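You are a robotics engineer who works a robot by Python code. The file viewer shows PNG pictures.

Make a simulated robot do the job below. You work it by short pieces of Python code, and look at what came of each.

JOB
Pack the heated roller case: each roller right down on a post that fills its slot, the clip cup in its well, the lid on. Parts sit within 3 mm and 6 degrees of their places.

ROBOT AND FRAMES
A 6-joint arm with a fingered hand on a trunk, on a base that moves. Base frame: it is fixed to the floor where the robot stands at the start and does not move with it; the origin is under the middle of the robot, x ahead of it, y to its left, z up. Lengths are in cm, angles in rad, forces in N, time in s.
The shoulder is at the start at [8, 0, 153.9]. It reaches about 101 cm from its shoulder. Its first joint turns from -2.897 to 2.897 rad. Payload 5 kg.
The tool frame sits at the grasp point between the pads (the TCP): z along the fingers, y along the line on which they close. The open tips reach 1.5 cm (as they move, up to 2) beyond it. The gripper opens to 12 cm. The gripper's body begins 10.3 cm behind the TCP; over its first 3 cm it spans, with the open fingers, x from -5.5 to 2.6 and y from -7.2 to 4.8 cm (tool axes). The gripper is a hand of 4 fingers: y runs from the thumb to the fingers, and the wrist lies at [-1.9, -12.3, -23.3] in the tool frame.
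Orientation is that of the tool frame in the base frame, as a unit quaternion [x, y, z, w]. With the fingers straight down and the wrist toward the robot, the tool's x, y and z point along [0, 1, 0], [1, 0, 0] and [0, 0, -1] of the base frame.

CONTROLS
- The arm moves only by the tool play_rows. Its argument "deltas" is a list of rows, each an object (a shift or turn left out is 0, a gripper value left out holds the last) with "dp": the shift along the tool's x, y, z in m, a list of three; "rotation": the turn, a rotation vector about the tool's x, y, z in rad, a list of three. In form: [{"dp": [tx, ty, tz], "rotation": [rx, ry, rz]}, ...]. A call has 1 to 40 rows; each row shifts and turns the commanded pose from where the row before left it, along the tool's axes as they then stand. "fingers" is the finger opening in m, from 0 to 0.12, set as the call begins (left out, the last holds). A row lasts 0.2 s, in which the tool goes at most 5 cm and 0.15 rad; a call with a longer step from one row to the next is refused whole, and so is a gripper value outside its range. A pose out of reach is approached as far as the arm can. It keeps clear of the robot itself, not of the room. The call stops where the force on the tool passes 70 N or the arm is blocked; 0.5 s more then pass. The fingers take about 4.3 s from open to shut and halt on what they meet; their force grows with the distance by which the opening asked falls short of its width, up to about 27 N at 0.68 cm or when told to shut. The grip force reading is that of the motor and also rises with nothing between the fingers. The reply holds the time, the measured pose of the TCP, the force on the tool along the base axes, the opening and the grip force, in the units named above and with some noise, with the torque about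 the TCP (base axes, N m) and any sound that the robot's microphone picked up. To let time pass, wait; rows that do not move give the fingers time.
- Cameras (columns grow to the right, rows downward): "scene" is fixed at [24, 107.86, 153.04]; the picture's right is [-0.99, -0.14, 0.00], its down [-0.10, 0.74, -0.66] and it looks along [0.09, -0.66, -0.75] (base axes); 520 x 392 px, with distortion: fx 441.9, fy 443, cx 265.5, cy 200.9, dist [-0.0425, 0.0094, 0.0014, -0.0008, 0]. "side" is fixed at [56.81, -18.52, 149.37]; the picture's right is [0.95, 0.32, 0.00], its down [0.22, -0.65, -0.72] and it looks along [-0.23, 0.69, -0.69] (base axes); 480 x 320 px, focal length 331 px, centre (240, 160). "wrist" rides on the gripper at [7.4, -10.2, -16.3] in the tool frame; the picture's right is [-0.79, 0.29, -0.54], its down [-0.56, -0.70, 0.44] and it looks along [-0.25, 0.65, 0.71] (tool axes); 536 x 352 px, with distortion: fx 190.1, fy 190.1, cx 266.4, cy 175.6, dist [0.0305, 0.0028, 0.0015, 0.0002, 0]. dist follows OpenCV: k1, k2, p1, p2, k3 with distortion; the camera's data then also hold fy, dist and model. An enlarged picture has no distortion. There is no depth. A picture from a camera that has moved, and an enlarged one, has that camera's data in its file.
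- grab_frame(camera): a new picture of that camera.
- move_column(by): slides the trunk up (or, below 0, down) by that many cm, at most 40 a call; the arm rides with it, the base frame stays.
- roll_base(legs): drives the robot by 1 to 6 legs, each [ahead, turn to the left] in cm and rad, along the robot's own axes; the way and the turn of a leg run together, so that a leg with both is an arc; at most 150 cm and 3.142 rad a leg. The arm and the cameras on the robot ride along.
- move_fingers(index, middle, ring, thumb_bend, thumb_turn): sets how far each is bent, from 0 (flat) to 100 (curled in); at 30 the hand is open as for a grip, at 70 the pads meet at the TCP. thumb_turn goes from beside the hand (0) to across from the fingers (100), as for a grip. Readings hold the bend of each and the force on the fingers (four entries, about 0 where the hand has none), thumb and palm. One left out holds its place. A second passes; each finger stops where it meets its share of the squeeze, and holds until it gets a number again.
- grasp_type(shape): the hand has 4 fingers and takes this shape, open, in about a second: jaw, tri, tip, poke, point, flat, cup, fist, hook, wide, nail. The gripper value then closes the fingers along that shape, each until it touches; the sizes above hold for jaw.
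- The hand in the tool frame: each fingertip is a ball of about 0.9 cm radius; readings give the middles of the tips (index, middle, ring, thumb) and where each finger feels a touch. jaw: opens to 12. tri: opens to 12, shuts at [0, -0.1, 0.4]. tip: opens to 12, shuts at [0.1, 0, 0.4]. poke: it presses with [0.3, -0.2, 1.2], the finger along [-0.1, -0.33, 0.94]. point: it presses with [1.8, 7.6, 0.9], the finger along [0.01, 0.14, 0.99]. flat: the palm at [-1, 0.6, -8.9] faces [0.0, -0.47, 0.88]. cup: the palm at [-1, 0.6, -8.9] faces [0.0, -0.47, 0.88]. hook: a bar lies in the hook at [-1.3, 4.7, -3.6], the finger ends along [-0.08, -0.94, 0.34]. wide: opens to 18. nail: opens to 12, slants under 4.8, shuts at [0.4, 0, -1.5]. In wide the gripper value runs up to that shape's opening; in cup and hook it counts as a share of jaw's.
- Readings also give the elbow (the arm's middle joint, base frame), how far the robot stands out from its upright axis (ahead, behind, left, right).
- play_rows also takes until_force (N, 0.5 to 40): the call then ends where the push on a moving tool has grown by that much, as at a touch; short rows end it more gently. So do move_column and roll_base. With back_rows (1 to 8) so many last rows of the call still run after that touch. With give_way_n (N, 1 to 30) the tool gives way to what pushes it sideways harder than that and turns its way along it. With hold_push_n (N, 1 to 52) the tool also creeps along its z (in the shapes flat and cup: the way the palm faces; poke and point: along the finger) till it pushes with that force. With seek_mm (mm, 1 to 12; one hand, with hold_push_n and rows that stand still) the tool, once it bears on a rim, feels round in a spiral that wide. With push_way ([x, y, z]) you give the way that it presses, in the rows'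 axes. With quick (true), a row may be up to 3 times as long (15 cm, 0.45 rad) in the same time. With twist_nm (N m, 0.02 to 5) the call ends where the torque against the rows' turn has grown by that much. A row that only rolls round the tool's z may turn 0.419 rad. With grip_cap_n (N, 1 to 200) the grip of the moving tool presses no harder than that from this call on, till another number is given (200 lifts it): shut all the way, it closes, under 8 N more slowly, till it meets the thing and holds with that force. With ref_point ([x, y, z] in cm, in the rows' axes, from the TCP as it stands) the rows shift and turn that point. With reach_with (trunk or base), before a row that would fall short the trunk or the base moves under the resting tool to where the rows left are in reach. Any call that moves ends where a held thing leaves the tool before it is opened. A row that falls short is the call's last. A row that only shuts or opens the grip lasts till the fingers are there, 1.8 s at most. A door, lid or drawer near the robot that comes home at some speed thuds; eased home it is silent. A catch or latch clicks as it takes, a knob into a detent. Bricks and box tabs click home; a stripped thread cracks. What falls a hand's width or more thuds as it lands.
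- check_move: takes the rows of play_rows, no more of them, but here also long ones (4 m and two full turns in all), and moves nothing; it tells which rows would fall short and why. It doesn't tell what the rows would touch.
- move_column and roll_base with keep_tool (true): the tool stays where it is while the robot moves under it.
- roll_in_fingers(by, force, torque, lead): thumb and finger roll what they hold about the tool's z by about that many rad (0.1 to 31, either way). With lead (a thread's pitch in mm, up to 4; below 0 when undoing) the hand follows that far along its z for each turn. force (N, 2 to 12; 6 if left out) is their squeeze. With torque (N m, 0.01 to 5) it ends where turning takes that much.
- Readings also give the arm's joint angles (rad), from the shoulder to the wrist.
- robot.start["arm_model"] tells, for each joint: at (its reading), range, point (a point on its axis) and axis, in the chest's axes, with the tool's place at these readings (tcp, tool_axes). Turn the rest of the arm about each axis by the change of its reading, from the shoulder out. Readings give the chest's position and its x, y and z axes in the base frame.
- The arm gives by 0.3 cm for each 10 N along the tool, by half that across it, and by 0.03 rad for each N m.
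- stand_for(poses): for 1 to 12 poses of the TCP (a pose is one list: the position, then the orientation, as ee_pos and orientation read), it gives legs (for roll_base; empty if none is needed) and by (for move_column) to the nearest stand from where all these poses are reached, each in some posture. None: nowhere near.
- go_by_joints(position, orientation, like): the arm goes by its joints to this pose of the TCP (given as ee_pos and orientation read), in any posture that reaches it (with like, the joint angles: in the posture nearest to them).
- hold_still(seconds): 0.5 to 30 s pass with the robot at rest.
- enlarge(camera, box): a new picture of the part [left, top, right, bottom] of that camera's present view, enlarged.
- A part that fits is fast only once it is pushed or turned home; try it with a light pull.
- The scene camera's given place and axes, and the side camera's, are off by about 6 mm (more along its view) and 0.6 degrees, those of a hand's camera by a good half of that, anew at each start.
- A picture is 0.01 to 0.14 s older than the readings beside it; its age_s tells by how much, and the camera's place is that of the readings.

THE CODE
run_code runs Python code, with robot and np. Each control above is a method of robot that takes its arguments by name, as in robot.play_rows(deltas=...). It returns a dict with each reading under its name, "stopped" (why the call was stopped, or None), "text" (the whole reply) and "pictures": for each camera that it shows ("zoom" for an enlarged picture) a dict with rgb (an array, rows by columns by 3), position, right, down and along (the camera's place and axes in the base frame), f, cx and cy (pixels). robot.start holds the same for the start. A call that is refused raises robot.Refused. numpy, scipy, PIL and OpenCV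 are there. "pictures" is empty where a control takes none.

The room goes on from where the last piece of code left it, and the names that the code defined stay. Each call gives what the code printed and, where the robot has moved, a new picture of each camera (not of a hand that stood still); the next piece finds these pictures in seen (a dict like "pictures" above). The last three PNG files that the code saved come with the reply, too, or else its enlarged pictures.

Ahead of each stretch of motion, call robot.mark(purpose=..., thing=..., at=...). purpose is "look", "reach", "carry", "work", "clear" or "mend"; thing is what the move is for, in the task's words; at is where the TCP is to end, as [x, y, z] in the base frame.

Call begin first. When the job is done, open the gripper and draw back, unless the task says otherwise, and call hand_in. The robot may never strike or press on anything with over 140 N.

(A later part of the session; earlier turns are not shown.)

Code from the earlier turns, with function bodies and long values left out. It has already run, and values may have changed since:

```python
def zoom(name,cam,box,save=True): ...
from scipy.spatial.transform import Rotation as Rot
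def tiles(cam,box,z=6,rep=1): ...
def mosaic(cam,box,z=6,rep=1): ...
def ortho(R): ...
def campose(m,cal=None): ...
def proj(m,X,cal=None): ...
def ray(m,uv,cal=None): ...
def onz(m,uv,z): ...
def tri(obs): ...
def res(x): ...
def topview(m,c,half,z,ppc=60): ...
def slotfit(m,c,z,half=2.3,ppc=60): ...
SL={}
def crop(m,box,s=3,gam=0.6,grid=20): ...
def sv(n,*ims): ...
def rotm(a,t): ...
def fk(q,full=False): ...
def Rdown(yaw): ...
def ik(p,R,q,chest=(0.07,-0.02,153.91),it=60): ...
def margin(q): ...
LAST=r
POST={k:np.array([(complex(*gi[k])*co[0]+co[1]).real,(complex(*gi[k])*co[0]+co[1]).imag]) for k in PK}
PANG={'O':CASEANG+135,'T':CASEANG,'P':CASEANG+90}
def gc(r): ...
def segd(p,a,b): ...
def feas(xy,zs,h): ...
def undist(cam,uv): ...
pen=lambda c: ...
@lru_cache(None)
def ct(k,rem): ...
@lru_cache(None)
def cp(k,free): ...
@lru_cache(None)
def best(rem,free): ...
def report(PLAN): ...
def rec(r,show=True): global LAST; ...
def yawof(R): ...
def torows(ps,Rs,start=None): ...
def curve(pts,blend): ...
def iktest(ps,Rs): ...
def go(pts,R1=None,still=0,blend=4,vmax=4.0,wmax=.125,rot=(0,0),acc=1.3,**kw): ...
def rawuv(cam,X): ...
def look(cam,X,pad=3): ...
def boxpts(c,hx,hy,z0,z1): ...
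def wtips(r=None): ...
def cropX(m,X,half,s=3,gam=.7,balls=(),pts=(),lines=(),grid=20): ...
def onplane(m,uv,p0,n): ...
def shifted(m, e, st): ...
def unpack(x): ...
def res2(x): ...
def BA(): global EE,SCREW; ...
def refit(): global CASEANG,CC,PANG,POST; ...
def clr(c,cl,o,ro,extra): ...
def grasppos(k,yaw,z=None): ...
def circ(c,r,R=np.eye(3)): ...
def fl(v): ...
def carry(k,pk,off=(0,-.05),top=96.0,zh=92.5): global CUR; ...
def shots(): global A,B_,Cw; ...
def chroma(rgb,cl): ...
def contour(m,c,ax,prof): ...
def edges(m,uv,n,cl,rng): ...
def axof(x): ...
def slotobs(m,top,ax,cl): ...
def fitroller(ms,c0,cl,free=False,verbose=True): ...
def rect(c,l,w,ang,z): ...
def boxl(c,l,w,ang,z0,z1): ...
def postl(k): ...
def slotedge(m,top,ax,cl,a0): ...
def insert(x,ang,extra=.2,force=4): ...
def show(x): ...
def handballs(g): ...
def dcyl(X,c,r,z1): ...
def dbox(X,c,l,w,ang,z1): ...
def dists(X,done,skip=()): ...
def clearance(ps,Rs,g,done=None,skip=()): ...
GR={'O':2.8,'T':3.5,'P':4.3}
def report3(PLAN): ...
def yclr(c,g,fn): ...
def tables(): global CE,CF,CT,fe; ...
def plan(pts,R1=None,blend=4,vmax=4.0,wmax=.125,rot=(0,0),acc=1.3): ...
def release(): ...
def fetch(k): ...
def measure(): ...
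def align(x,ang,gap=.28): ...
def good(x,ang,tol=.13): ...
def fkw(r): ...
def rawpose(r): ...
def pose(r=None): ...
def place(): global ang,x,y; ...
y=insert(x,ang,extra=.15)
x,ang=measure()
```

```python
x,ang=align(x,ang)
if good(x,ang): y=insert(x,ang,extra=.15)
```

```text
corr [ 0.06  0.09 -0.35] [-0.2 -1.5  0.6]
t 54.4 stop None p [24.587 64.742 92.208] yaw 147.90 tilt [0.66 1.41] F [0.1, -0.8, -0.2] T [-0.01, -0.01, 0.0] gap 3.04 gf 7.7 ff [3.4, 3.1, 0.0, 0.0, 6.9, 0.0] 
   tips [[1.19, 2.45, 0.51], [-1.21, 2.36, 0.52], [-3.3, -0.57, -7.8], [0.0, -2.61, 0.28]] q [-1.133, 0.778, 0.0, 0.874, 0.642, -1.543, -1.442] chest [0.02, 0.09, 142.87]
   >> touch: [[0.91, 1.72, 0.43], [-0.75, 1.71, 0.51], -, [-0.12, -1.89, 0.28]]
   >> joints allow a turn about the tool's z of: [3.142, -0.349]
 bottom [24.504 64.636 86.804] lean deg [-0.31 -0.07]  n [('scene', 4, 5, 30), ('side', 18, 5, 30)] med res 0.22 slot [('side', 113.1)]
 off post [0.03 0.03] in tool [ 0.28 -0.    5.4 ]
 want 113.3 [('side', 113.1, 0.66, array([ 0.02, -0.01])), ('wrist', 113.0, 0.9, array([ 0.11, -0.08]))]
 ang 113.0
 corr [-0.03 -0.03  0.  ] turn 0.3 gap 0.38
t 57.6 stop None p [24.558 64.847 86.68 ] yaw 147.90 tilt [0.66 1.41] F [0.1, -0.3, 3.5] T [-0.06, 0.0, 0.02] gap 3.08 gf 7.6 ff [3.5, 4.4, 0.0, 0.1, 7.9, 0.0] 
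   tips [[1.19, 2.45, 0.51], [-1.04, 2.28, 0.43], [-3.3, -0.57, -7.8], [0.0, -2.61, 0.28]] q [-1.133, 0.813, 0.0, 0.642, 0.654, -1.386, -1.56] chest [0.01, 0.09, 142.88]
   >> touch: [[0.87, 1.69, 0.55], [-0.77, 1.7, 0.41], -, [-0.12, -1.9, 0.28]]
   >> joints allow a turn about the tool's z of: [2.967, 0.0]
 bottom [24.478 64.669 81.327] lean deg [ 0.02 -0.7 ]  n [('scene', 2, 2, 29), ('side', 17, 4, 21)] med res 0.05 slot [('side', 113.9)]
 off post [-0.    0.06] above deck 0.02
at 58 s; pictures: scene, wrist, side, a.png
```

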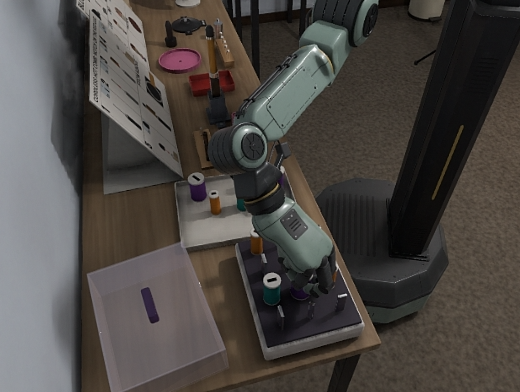

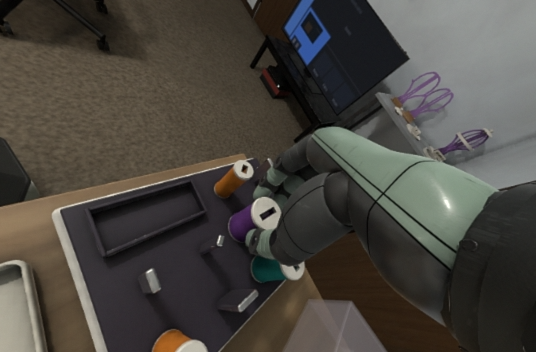

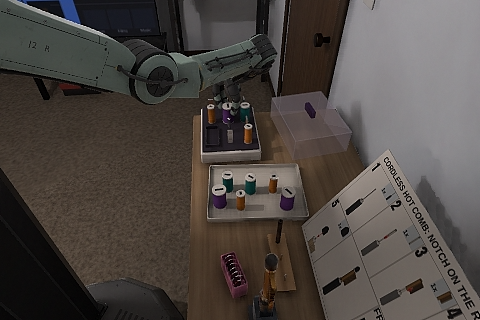

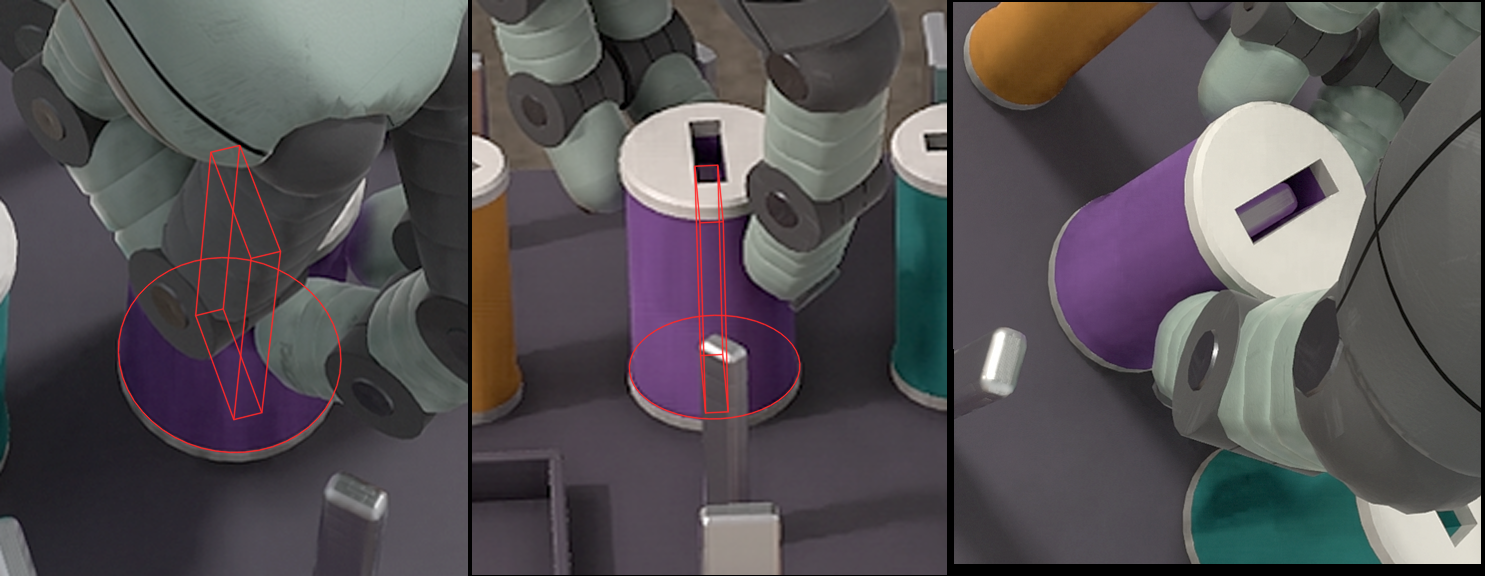

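```python
release(); fetch('T2'); carry('T2','b',off=(0.15,0)); x,ang=measure()
```

```text
t 59.1 stop None p [24.572 64.746 86.514] yaw 148.57 tilt [0.61 1.26] F [-0.6, 0.0, -0.2] T [0.01, 0.02, -0.04] gap 4.28 gf 0.0 ff [0.0, 0.1, 0.0, 0.1, 0.1, 0.0] 
   tips [[1.16, 2.98, 0.51], [-1.04, 3.01, 0.42], [-3.26, -0.78, -6.72], [0.0, -3.19, 0.37]] q [-1.133, 0.819, 0.0, 0.628, 0.656, -1.384, -1.573] chest [0.01, 0.1, 142.87]
   >> mean force: [-0.19, -0.1, 1.04]
   >> joints allow a turn about the tool's z of: [2.967, 0.0]
clear [(0.53, 'T2'), (1.28, 'O3'), (2.84, 'T3')]
16 rows; ik (np.float64(0.25), np.float64(0.19), array([-0.68,  0.29,  0.  ,  1.4 ,  0.62, -1.52, -1.31]))
t 62.7 stop None p [39.375 41.449 81.598] yaw 115.07 tilt [ 0.14 -0.09] F [-0.6, 0.2, 0.6] T [0.0, 0.0, 0.0] gap 4.06 gf 0.0 ff [0.0, 0.0, 0.1, 0.0, 0.1, 0.0] 
   tips [[1.08, 2.86, 0.51], [-1.07, 2.99, 0.37], [-3.24, -0.85, -6.47], [-0.02, -3.1, 0.3]] q [-0.682, 0.284, 0.0, 1.401, 0.623, -1.515, -1.306] chest [0.03, 0.09, 142.87]
   >> joints allow a turn about the tool's z of: [4.014, -1.92]
t 64.4 stop None p [39.386 41.467 81.643] yaw 115.07 tilt [0.22 0.05] F [-0.7, 0.7, -1.0] T [0.01, 0.04, 0.02] gap 2.42 gf 8.0 ff [3.4, 3.3, 0.0, 0.0, 6.4, 0.0] 
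   tips [[1.1, 1.91, 0.46], [-1.08, 2.15, 0.5], [-3.31, -0.85, -7.3], [-0.06, -2.24, 0.32]] q [-0.682, 0.284, 0.0, 1.403, 0.623, -1.515, -1.306] chest [0.02, 0.09, 142.87]
   >> mean force: [0.15, 0.03, 0.12]
   >> touch: [[0.7, 1.3, 0.54], [-0.66, 1.46, 0.35], -, [-0.04, -1.56, 0.26]]
   >> joints allow a turn about the tool's z of: [4.014, -1.92]
target [28.885 54.663 92.5  ] 157.39933638428687
14 rows; ik (np.float64(0.07), np.float64(0.11), array([-1.  ,  0.63,  0.  ,  1.15,  0.66, -1.84, -1.58]))
t 67.6 stop None p [29.081 54.69  92.593] yaw 157.25 tilt [-0.22  0.13] F [0.2, 0.6, -1.1] T [0.02, -0.01, 0.0] gap 2.42 gf 7.8 ff [3.5, 3.5, 0.0, 0.0, 6.4, 0.1] 
   tips [[1.1, 1.91, 0.46], [-1.08, 2.15, 0.5], [-3.28, -0.63, -7.78], [-0.06, -2.24, 0.32]] q [-0.998, 0.637, 0.0, 1.145, 0.668, -1.841, -1.578] chest [0.02, 0.08, 142.87]
   >> touch: [[0.71, 1.33, 0.43], [-0.74, 1.49, 0.43], -, [-0.1, -1.53, 0.29]]
   >> joints allow a turn about the tool's z of: [3.316, -1.047]
 bottom [29.085 54.834 87.352] lean deg [-0.7  -0.34]  n [('scene', 12, 2, 30), ('side', 18, 5, 30)] med res 0.03 slot [('side', 23.3)]
 off post [0.26 0.31] in tool [-0.13  0.03  5.24]
 want 23.3 [('side', 23.9, 0.54, array([0.01, 0.  ])), ('wrist', 23.6, 1.0, array([ 0.  , -0.24]))]
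 ang 23.6
at 68 s; pictures: scene, wrist, side, a.png
```

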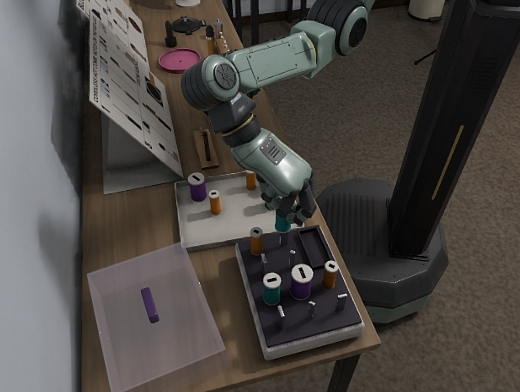

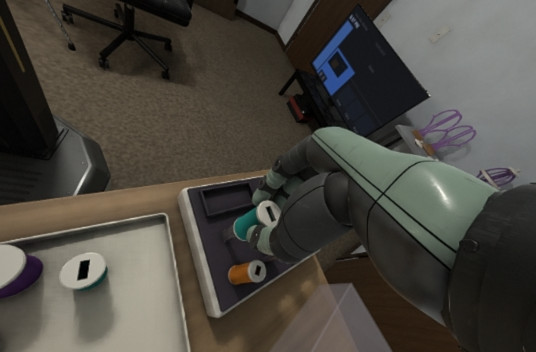

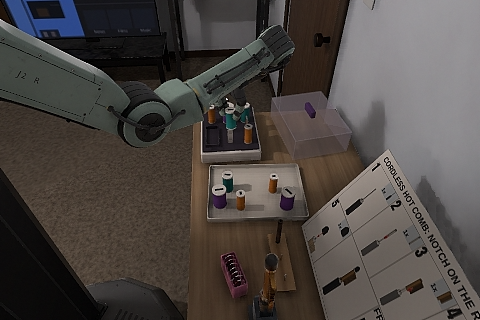

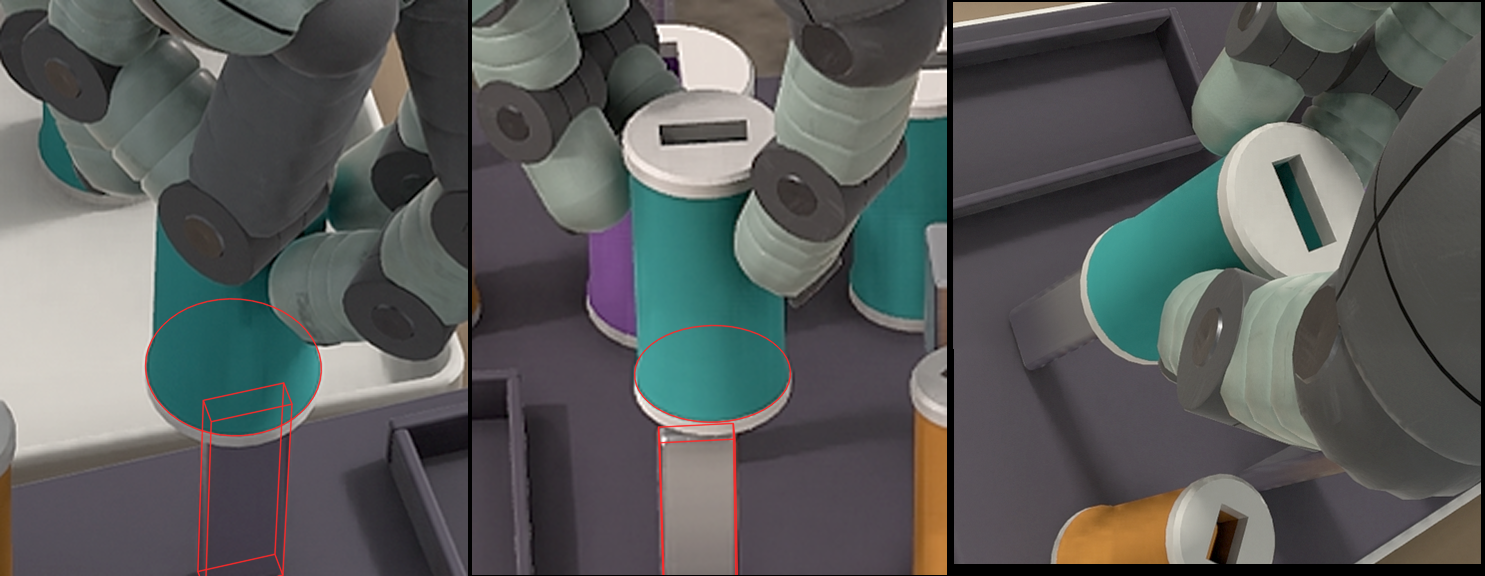

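```python
x,ang=align(x,ang)
if good(x,ang): y=insert(x,ang,extra=.15)
```

```text
corr [-0.19 -0.28 -0.65] [-0.5  0.6  0.3]
t 68.5 stop None p [28.802 54.4   91.992] yaw 157.00 tilt [-0.89  0.1 ] F [0.3, 0.3, -0.8] T [0.01, -0.01, -0.02] gap 2.42 gf 7.9 ff [3.6, 3.4, 0.0, 0.0, 6.4, 0.0] 
   tips [[1.1, 1.91, 0.46], [-1.08, 2.15, 0.5], [-3.28, -0.63, -7.78], [-0.06, -2.24, 0.32]] q [-0.997, 0.628, 0.0, 1.141, 0.674, -1.836, -1.583] chest [0.01, 0.1, 142.87]
   >> touch: [[0.65, 1.31, 0.51], [-0.72, 1.49, 0.46], -, [0.0, -1.54, 0.3]]
   >> joints allow a turn about the tool's z of: [3.316, -0.873]
 bottom [28.782 54.582 86.718] lean deg [-0.32 -0.29]  n [('scene', 12, 2, 30), ('side', 18, 5, 30)] med res 0.21 slot [('side', 23.2)]
 off post [-0.05  0.06] in tool [-0.18  0.01  5.27]
 want 23.3 [('side', 23.3, 0.61, array([-0.,  0.])), ('wrist', 23.6, 1.0, array([0.02, 0.05]))]
 ang 23.6
 corr [ 0.04 -0.06  0.  ] turn -0.2 gap 0.30
t 71.9 stop None p [28.873 54.428 86.51 ] yaw 156.58 tilt [-0.64 -0.28] F [-0.8, 1.2, 3.5] T [-0.03, 0.01, 0.05] gap 2.37 gf 7.0 ff [3.2, 3.2, 0.0, 0.0, 6.7, 0.1] 
   tips [[1.21, 1.81, 0.53], [-1.16, 2.14, 0.35], [-3.28, -0.43, -7.78], [-0.06, -2.24, 0.32]] q [-0.997, 0.63, 0.0, 0.979, 0.649, -1.709, -1.674] chest [-0.01, 0.08, 142.88]
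   >> touch: [[0.76, 1.29, 0.49], [-0.82, 1.49, 0.52], -, [-0.06, -1.51, 0.32]]
   >> joints allow a turn about the tool's z of: [4.014, -0.524]
 bottom [28.86  54.505 81.296] lean deg [-0.28 -0.12]  n [('scene', 9, 0, 30), ('side', 17, 4, 30)] med res 0.01 slot [('side', 23.0)]
 off post [ 0.03 -0.02] above deck -0.01
at 72 s; pictures: scene, wrist, side, a.png
```

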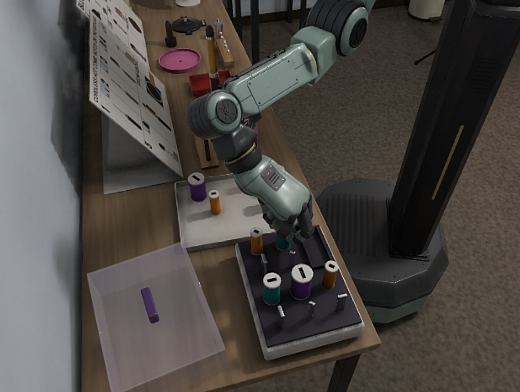

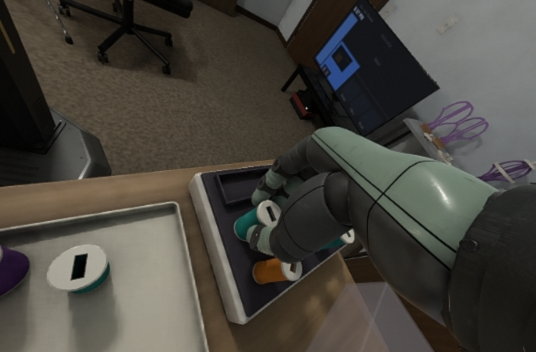

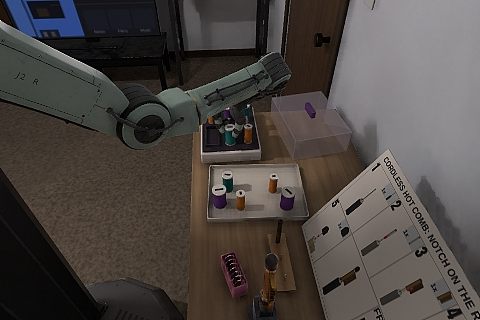

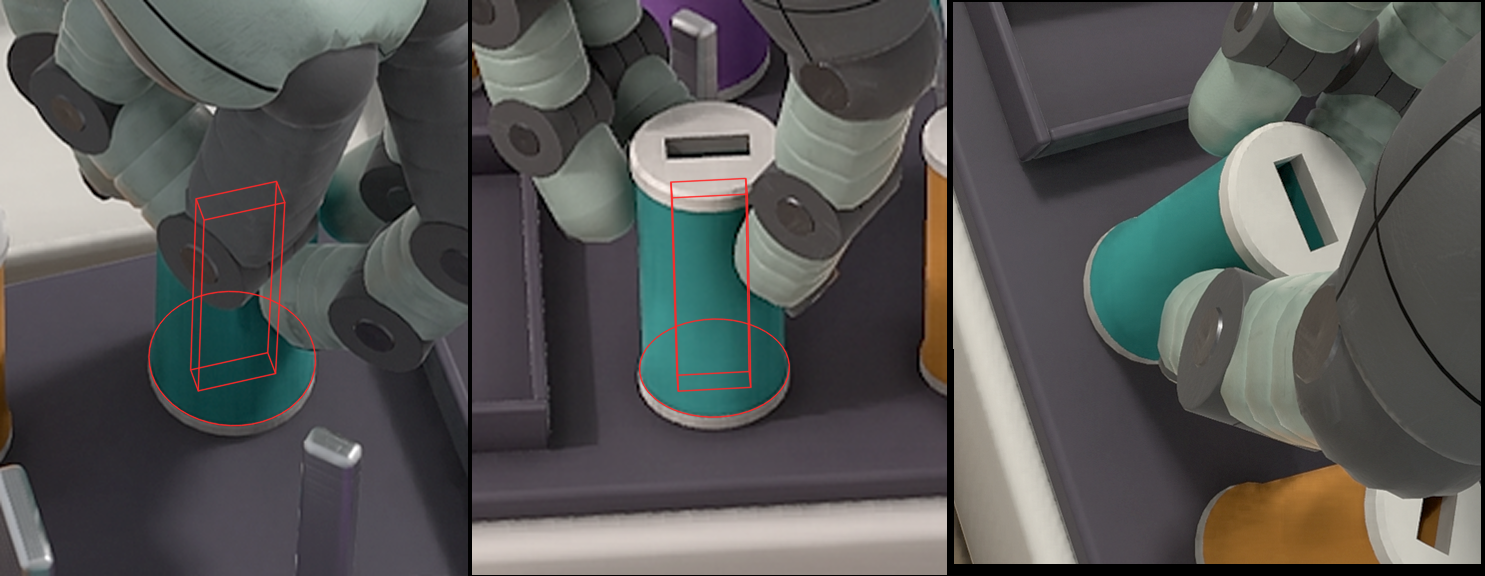

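```python
release(); fetch('T3'); carry('T3','j',off=(0.03,0)); x,ang=measure()
```

```text
t 73.4 stop None p [28.975 54.259 86.425] yaw 156.49 tilt [-0.67 -0.44] F [0.1, -0.3, 0.5] T [0.0, 0.05, -0.02] gap 3.55 gf 0.1 ff [0.1, 0.1, 0.0, 0.0, 0.1, 0.1] 
   tips [[1.21, 2.68, 0.49], [-1.18, 2.62, 0.37], [-3.35, -0.77, -6.93], [-0.02, -2.65, 0.33]] q [-0.997, 0.628, 0.0, 0.979, 0.649, -1.709, -1.674] chest [0.01, 0.1, 142.87]
   >> mean force: [-0.15, 0.33, 1.02]
   >> joints allow a turn about the tool's z of: [4.014, -0.524]
clear [(0.53, 'T3'), (2.36, 'O3'), (2.55, 'P2')]
27 rows; ik (np.float64(0.22), np.float64(0.14), array([-1.21,  0.01,  0.  ,  1.76, -0.55, -1.42,  1.01]))
t 79.3 stop None p [32.997 40.273 81.693] yaw 10.87 tilt [-0.34  0.13] F [0.6, 0.5, -0.7] T [0.0, 0.0, -0.02] gap 3.92 gf 0.1 ff [0.0, 0.1, 0.0, 0.1, 0.0, 0.1] 
   tips [[1.21, 2.94, 0.5], [-1.14, 2.88, 0.38], [-3.36, -0.82, -6.61], [-0.06, -2.97, 0.31]] q [-1.213, 0.01, 0.0, 1.756, -0.539, -1.419, 1.012] chest [0.01, 0.08, 142.87]
   >> joints allow a turn about the tool's z of: [1.047, -2.967]
t 81.0 stop None p [33.004 40.288 81.751] yaw 10.87 tilt [-0.26  0.22] F [-0.4, 0.1, 1.0] T [0.01, 0.02, 0.0] gap 2.22 gf 5.6 ff [3.7, 1.7, 0.1, 0.0, 5.3, 0.0] 
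   tips [[1.19, 1.84, 0.51], [-1.1, 1.96, 0.5], [-3.28, -0.84, -7.19], [-0.03, -2.39, 0.49]] q [-1.213, 0.01, 0.0, 1.758, -0.539, -1.419, 1.011] chest [0.01, 0.08, 142.87]
   >> mean force: [-0.1, -0.11, 0.2]
   >> touch: [[0.64, 1.19, 0.49], [-0.72, 1.36, 0.57], -, [-0.13, -1.63, 0.35]]
   >> joints allow a turn about the tool's z of: [1.047, -2.967]
target [17.274 67.446 92.5  ] 21.770919943020072
17 rows; ik (np.float64(0.23), np.float64(0.11), array([-1.59,  0.63,  0.  ,  1.16, -0.6 , -1.54,  1.16]))
t 84.8 stop None p [17.173 67.555 92.528] yaw 21.60 tilt [0. 0.] F [0.7, -0.3, 0.2] T [0.01, 0.0, -0.01] gap 2.29 gf 7.3 ff [4.7, 2.1, 0.0, 0.0, 6.7, 0.0] 
   tips [[1.19, 1.84, 0.51], [-1.1, 1.99, 0.37], [-3.39, -0.46, -7.82], [0.08, -2.3, 0.31]] q [-1.595, 0.63, 0.0, 1.159, -0.599, -1.539, 1.157] chest [0.02, 0.11, 142.87]
   >> touch: [[0.71, 1.28, 0.44], [-0.74, 1.39, 0.39], -, [0.03, -1.62, 0.36]]
   >> joints allow a turn about the tool's z of: [0.698, -2.443]
 bottom [17.242 67.186 87.17 ] lean deg [-0.46  0.61]  n [('scene', 0, 15, 29), ('side', 18, 12, 30)] med res 0.25 slot []
 off post [-0.02 -0.29] in tool [-0.37 -0.07  5.36]
 want 23.3 [('scene', 24.9, 0.8, array([0.02, 0.07])), ('side', 20.4, 0.48, array([-0.05,  0.07])), ('wrist', 25.0, 0.8, array([-0.05,  0.12]))]
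 ang 24.9
at 85 s; pictures: scene, wrist, side, a.png
```

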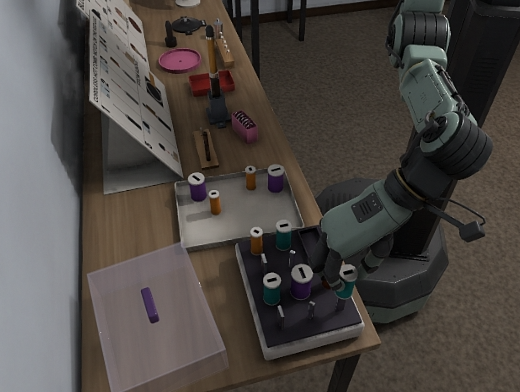

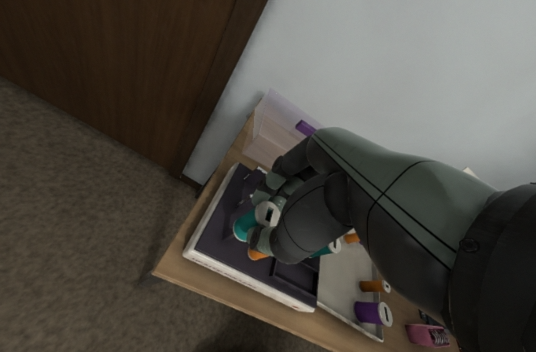

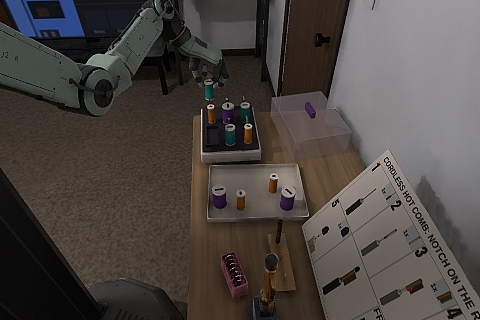

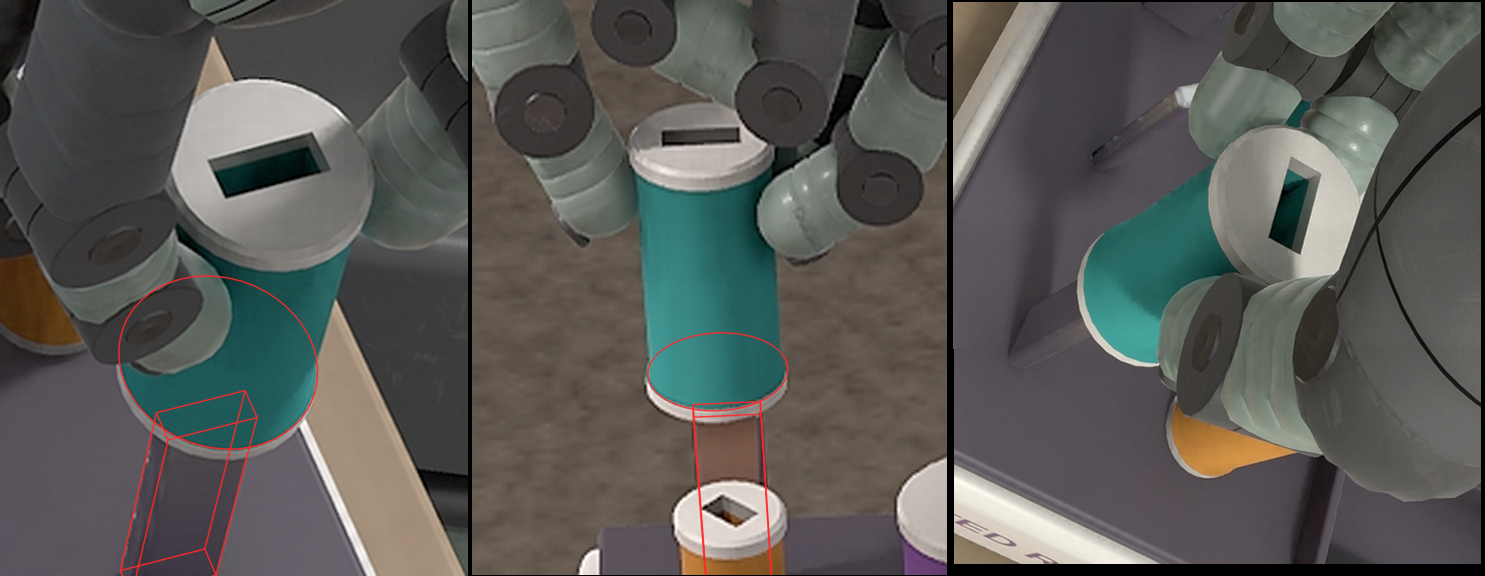

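```python
_slotobs=slotobs
def slotobs(m,top,ax,cl):
    o=_slotobs(m,top,ax,cl)
    if o: return o
    v=slotedge(m,top,ax,cl,PANG[cl])
    return (0,v['uv'],v['ang']) if v and v['inl']>.55 else None
x,ang=measure()
```

```text
bottom [17.237 67.167 87.163] lean deg [-0.28  1.38]  n [('scene', 0, 15, 29), ('side', 18, 12, 30)] med res 0.26 slot [('scene', np.float64(24.5))]
 off post [-0.03 -0.31] in tool [-0.38 -0.08  5.37]
 want 23.3 [('scene', 24.5, 0.8, array([0., 0.])), ('side', 24.0, 0.39, array([-0.06, -0.  ])), ('wrist', 24.6, 0.8, array([-0.06,  0.06]))]
 ang 24.5
at 85 s; pictures: a.png
```

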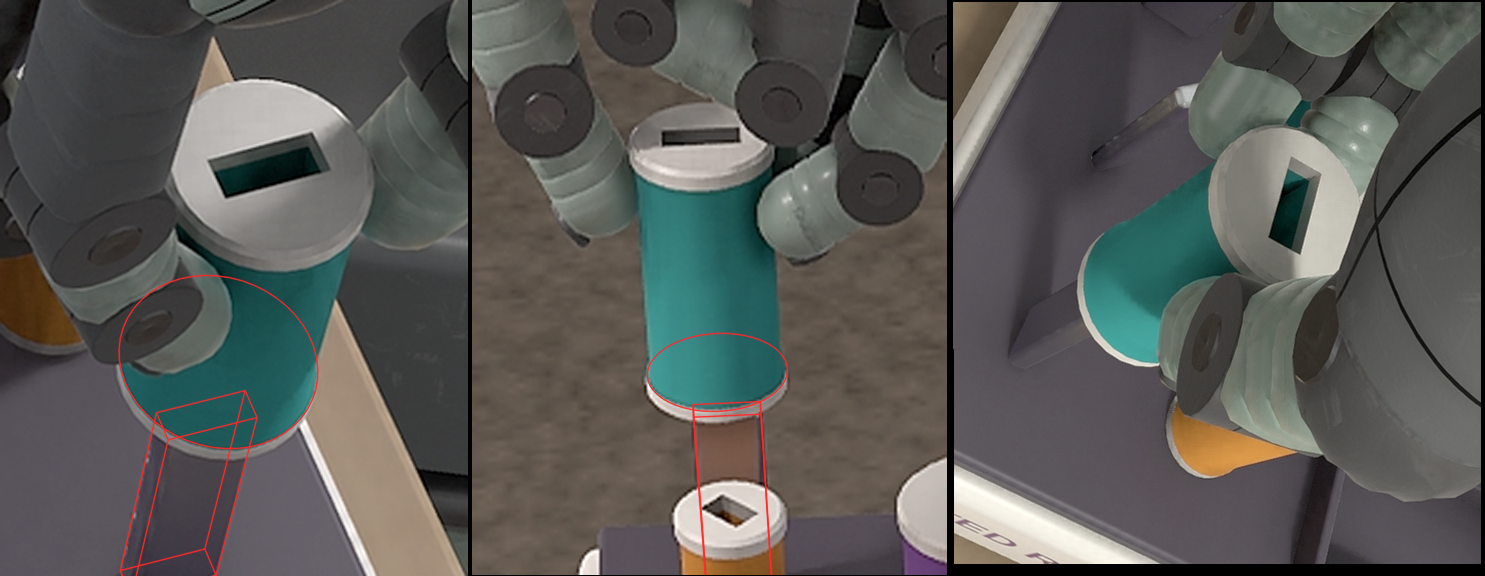

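```python
x,ang=align(x,ang)
if good(x,ang): y=insert(x,ang,extra=.15)
```

```text
corr [ 0.06  0.18 -0.45] [-0.3  1.4  1.2]
t 85.6 stop None p [17.292 67.599 91.957] yaw 20.77 tilt [-0.23  1.28] F [0.5, -0.6, 0.3] T [-0.05, 0.03, 0.01] gap 2.29 gf 7.4 ff [4.5, 2.2, 0.0, 0.1, 6.7, 0.1] 
   tips [[1.19, 1.88, 0.45], [-1.1, 1.99, 0.37], [-3.39, -0.46, -7.82], [0.08, -2.3, 0.31]] q [-1.593, 0.62, 0.0, 1.157, -0.6, -1.518, 1.189] chest [0.01, 0.11, 142.87]
   >> touch: [[0.79, 1.18, 0.47], [-0.71, 1.44, 0.41], -, [0.01, -1.64, 0.27]]
   >> joints allow a turn about the tool's z of: [0.698, -2.443]
 bottom [17.351 67.426 86.601] lean deg [-0.03  0.02]  n [('scene', 0, 15, 30), ('side', 18, 12, 30)] med res 0.25 slot [('scene', np.float64(24.2))]
 off post [ 0.09 -0.05] in tool [-0.3  -0.03  5.35]
 want 23.3 [('scene', 24.2, 0.83, array([-0., -0.])), ('side', 19.7, 0.54, array([-0.03,  0.  ])), ('wrist', 24.3, 0.8, array([-0.01,  0.16]))]
 ang 24.1
 corr [-0.09  0.05  0.  ] turn -0.8 gap 0.18
t 88.9 stop None p [17.206 67.74  86.654] yaw 19.95 tilt [-0.29  1.18] F [0.4, -0.7, 1.7] T [-0.02, -0.02, 0.05] gap 2.3 gf 7.5 ff [4.5, 2.1, 0.0, 0.1, 6.8, 0.0] 
   tips [[1.19, 1.88, 0.45], [-1.1, 1.99, 0.37], [-3.39, -0.46, -7.82], [0.02, -2.31, 0.27]] q [-1.597, 0.627, 0.0, 0.988, -0.614, -1.396, 1.297] chest [0.01, 0.08, 142.87]
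   >> touch: [[0.81, 1.23, 0.54], [-0.71, 1.4, 0.42], -, [0.03, -1.57, 0.29]]
   >> joints allow a turn about the tool's z of: [0.524, -2.269]
 bottom [17.22  67.46  81.256] lean deg [-0.35  0.3 ]  n [('scene', 0, 15, 27), ('side', 10, 3, 0)] med res 0.04 slot [('scene', np.float64(22.0))]
 off post [-0.04 -0.01] above deck -0.05
at 89 s; pictures: scene, wrist, side, a.png
```

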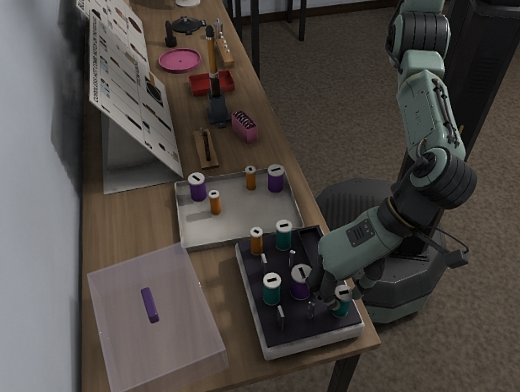

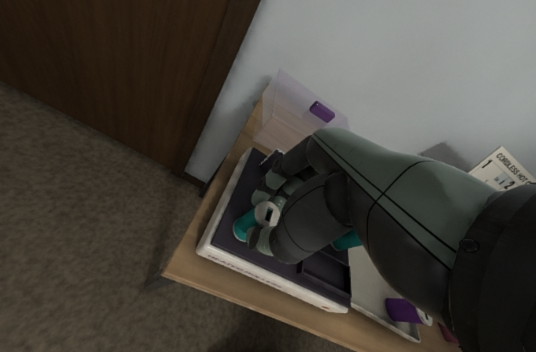

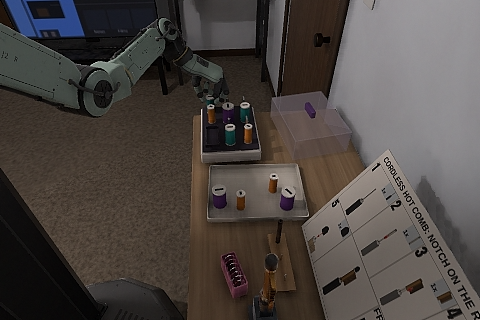

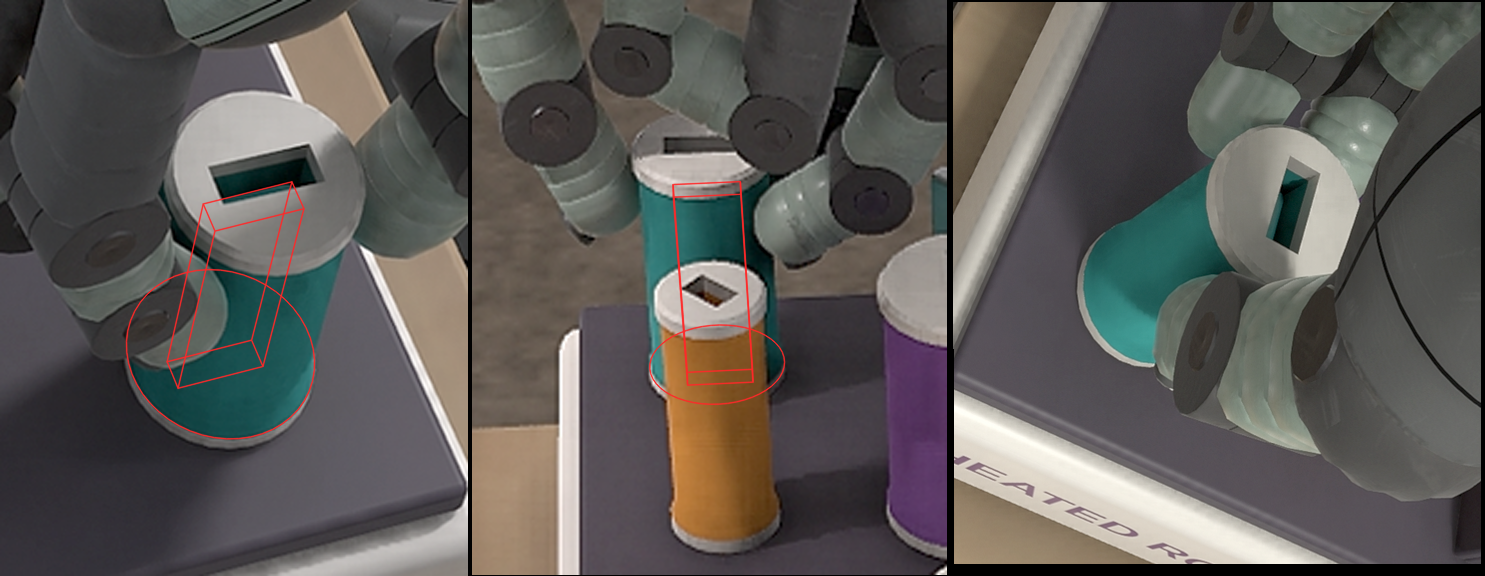

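```python
def inhand(k):
    p,R=pose(); return (R.T@(np.r_[SL[k][:2],p[2]]-p))[:2]*.6
release(); fetch('O2'); carry('O2','d',off=inhand('O2')); x,ang=measure()
```

```text
t 90.4 stop None p [17.141 67.775 86.64 ] yaw 19.95 tilt [-0.29  1.18] F [0.0, 0.3, 0.2] T [0.0, 0.01, -0.01] gap 3.46 gf 0.1 ff [0.0, 0.0, 0.0, 0.0, 0.0, 0.1] 
   tips [[1.15, 2.67, 0.57], [-1.01, 2.53, 0.39], [-3.34, -0.78, -6.61], [0.04, -2.79, 0.44]] q [-1.597, 0.627, 0.0, 0.988, -0.614, -1.395, 1.299] chest [0.01, 0.11, 142.87]
   >> mean force: [0.24, -0.31, 0.51]
   >> joints allow a turn about the tool's z of: [0.524, -2.269]
clear [(0.59, 'O2'), (2.73, 'P1'), (4.46, 'O1')]
18 rows; ik (np.float64(0.45), np.float64(0.17), array([-0.77,  0.2 ,  0.  ,  1.52,  0.2 , -1.11, -0.33]))
t 94.5 stop None p [45.497 43.72  81.601] yaw 60.93 tilt [0. 0.] F [0.7, 0.5, -0.4] T [0.05, -0.01, -0.01] gap 3.35 gf 0.1 ff [0.0, 0.0, 0.0, 0.0, 0.1, 0.0] 
   tips [[1.24, 2.53, 0.5], [-1.03, 2.41, 0.35], [-3.32, -0.73, -6.5], [0.15, -2.75, 0.42]] q [-0.766, 0.199, 0.0, 1.518, 0.199, -1.1, -0.333] chest [0.01, 0.1, 142.87]
   >> joints allow a turn about the tool's z of: [2.443, -1.745]
t 96.0 stop None p [45.449 43.671 81.586] yaw 60.93 tilt [0. 0.] F [-0.3, -0.1, 0.4] T [0.04, -0.04, 0.03] gap 1.49 gf 5.5 ff [4.5, 1.1, 0.1, 0.1, 5.7, 0.0] 
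   tips [[1.14, 1.51, 0.49], [-1.23, 1.54, 0.5], [-3.27, -0.75, -7.02], [-0.04, -2.06, 0.41]] q [-0.766, 0.197, 0.0, 1.52, 0.199, -1.1, -0.333] chest [0.01, 0.08, 142.87]
   >> mean force: [0.15, 0.08, 0.4]
   >> touch: [[0.78, 0.9, 0.5], [-0.69, 0.93, 0.39], -, [0.03, -1.19, 0.32]]
   >> joints allow a turn about the tool's z of: [2.443, -1.745]
target [26.584 59.508 92.5  ] 13.698392641685082
16 rows; ik (np.float64(0.33), np.float64(0.18), array([-1.44,  0.47,  0.  ,  1.44, -0.6 , -1.63,  1.08]))
t 99.7 stop None p [26.637 59.464 92.533] yaw 13.81 tilt [0.07 0.09] F [0.2, 0.1, -0.5] T [-0.02, -0.03, -0.03] gap 1.3 gf 5.5 ff [6.0, 1.8, 0.0, 0.0, 7.3, 0.1] 
   tips [[1.21, 1.35, 0.46], [-1.09, 1.52, 0.5], [-3.27, -0.61, -7.69], [-0.04, -2.06, 0.41]] q [-1.44, 0.464, 0.0, 1.445, -0.597, -1.628, 1.077] chest [0.01, 0.12, 142.87]
   >> touch: [[0.78, 0.91, 0.45], [-0.7, 0.95, 0.5], -, [0.01, -1.18, 0.41]]
   >> joints allow a turn about the tool's z of: [1.222, -2.967]
 bottom [26.413 59.394 87.256] lean deg [1.49 0.28]  n [('scene', 1, 9, 18), ('side', 18, 9, 30)] med res 0.24 slot [('scene', 166.0)]
 off post [-0.24 -0.17] in tool [-0.02 -0.24  5.28]
 want 158.3 [('scene', 165.0, 0.79, array([ 0.01, -0.01])), ('side', 164.5, 0.38, array([-0., -0.])), ('wrist', 165.2, 0.76, array([0.13, 0.1 ]))]
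 ang 165.1
at 100 s; pictures: scene, wrist, side, a.png
```

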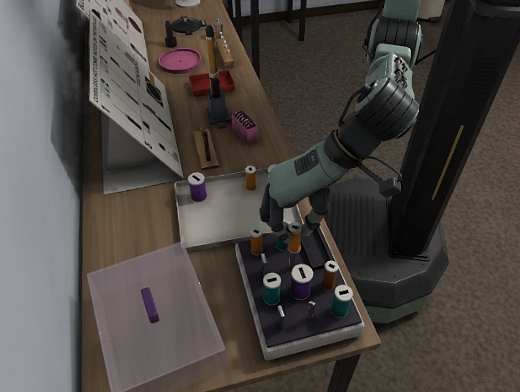

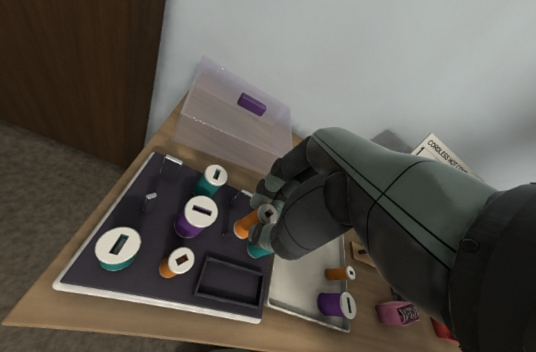

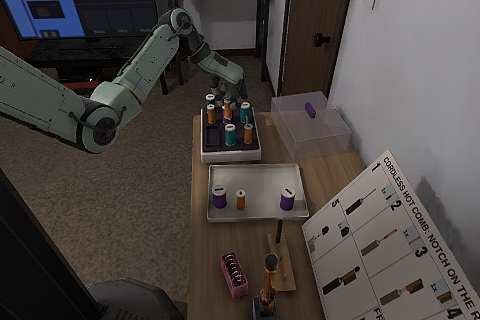

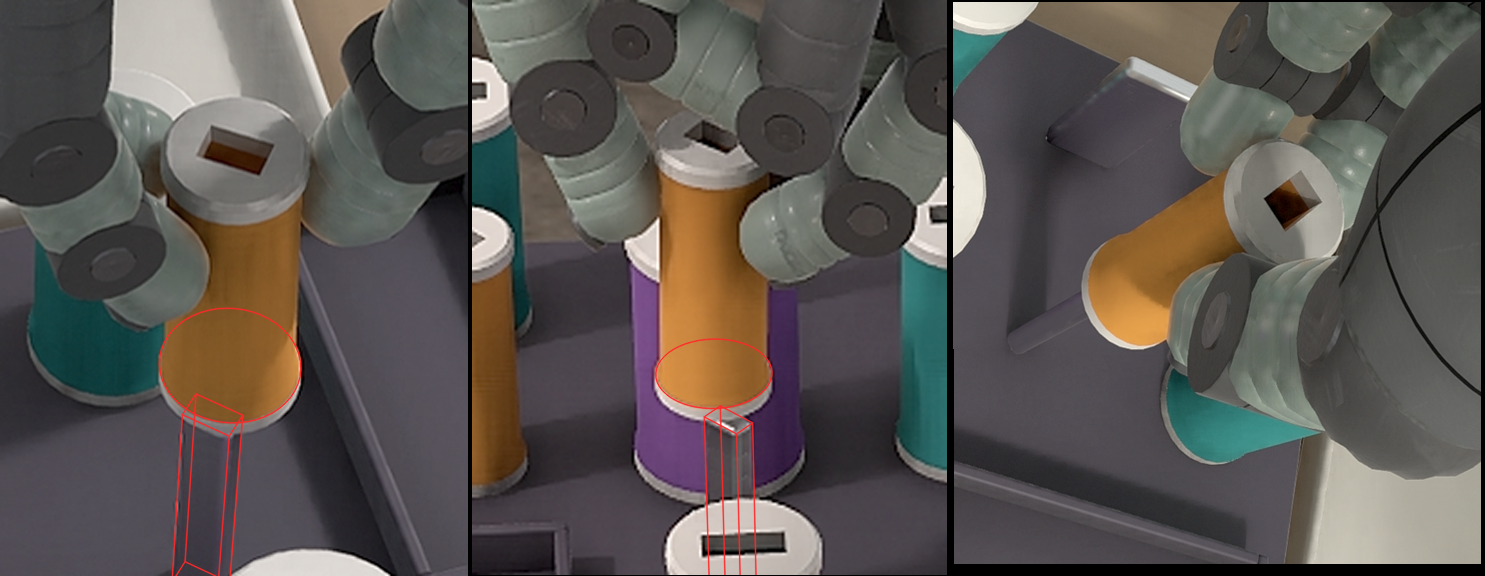

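```python
def roomat(yaw):
    k,pk,_=CUR; return clearance([np.r_[POST[pk],86.55+z] for z in(0,1,2)],[Rdown(yaw)]*3,GR[k[0]],None,(k,pk))
c=roomat(7); print(c); assert c[0][0]>.5
x,ang=align(x,ang,gap=.33)
if good(x,ang): y=insert(x,ang,extra=.13)
```

```text
[(0.96, 'c'), (1.47, 'O1'), (1.72, 'T2')]
 corr [ 0.11  0.14 -0.5 ] [-1.5 -0.2  6.8]
t 100.5 stop None p [26.725 59.645 92.111] yaw 7.22 tilt [1.84 0.36] F [-0.3, 0.4, -0.2] T [0.02, 0.0, 0.01] gap 1.51 gf 4.9 ff [5.2, 1.3, 0.1, 0.0, 5.4, 0.0] 
   tips [[1.21, 1.35, 0.46], [-1.08, 1.57, 0.42], [-3.27, -0.61, -7.69], [-0.13, -1.96, 0.31]] q [-1.463, 0.494, 0.0, 1.372, -0.658, -1.658, 1.208] chest [0.03, 0.1, 142.87]
   >> touch: [[0.78, 0.92, 0.53], [-0.7, 0.93, 0.5], -, [0.0, -1.18, 0.41]]
   >> joints allow a turn about the tool's z of: [1.047, -3.142]
 bottom [26.71  59.501 86.832] lean deg [-0.14  1.31]  n [('scene', 0, 10, 22), ('side', 18, 7, 30)] med res 0.02 slot [('scene', 159.4)]
 off post [ 0.06 -0.06] in tool [-0.15 -0.21  5.27]
 want 158.3 [('scene', 159.2, 0.97, array([ 0.01, -0.01])), ('side', 148.3, 0.18, array([ 0.02, -0.06])), ('wrist', 159.3, 0.76, array([0.04, 0.04]))]
 ang 159.2
 corr [-0.04 -0.06  0.  ] turn -0.9 gap 0.41
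t 104.0 stop None p [26.629 59.571 86.596] yaw 5.98 tilt [1.53 1.7 ] F [0.3, -0.3, 3.8] T [-0.03, -0.01, 0.04] gap 1.5 gf 8.0 ff [6.3, 1.4, 0.0, 0.1, 6.0, 0.1] 
   tips [[1.17, 1.46, 0.47], [-1.08, 1.57, 0.42], [-3.27, -0.61, -7.69], [0.01, -1.99, 0.31]] q [-1.464, 0.468, 0.0, 1.248, -0.654, -1.534, 1.333] chest [0.0, 0.08, 142.88]
   >> touch: [[0.86, 0.95, 0.49], [-0.66, 1.01, 0.45], -, [0.03, -1.17, 0.42]]
   >> joints allow a turn about the tool's z of: [0.873, -2.967]
 bottom [26.59  59.534 81.245] lean deg [-0.12 -0.01]  n [('scene', 2, 16, 15), ('side', 10, 0, 0)] med res 0.03 slot [('scene', 157.6)]
 off post [-0.06 -0.03] above deck -0.06
at 104 s; pictures: scene, wrist, side, a.png
```

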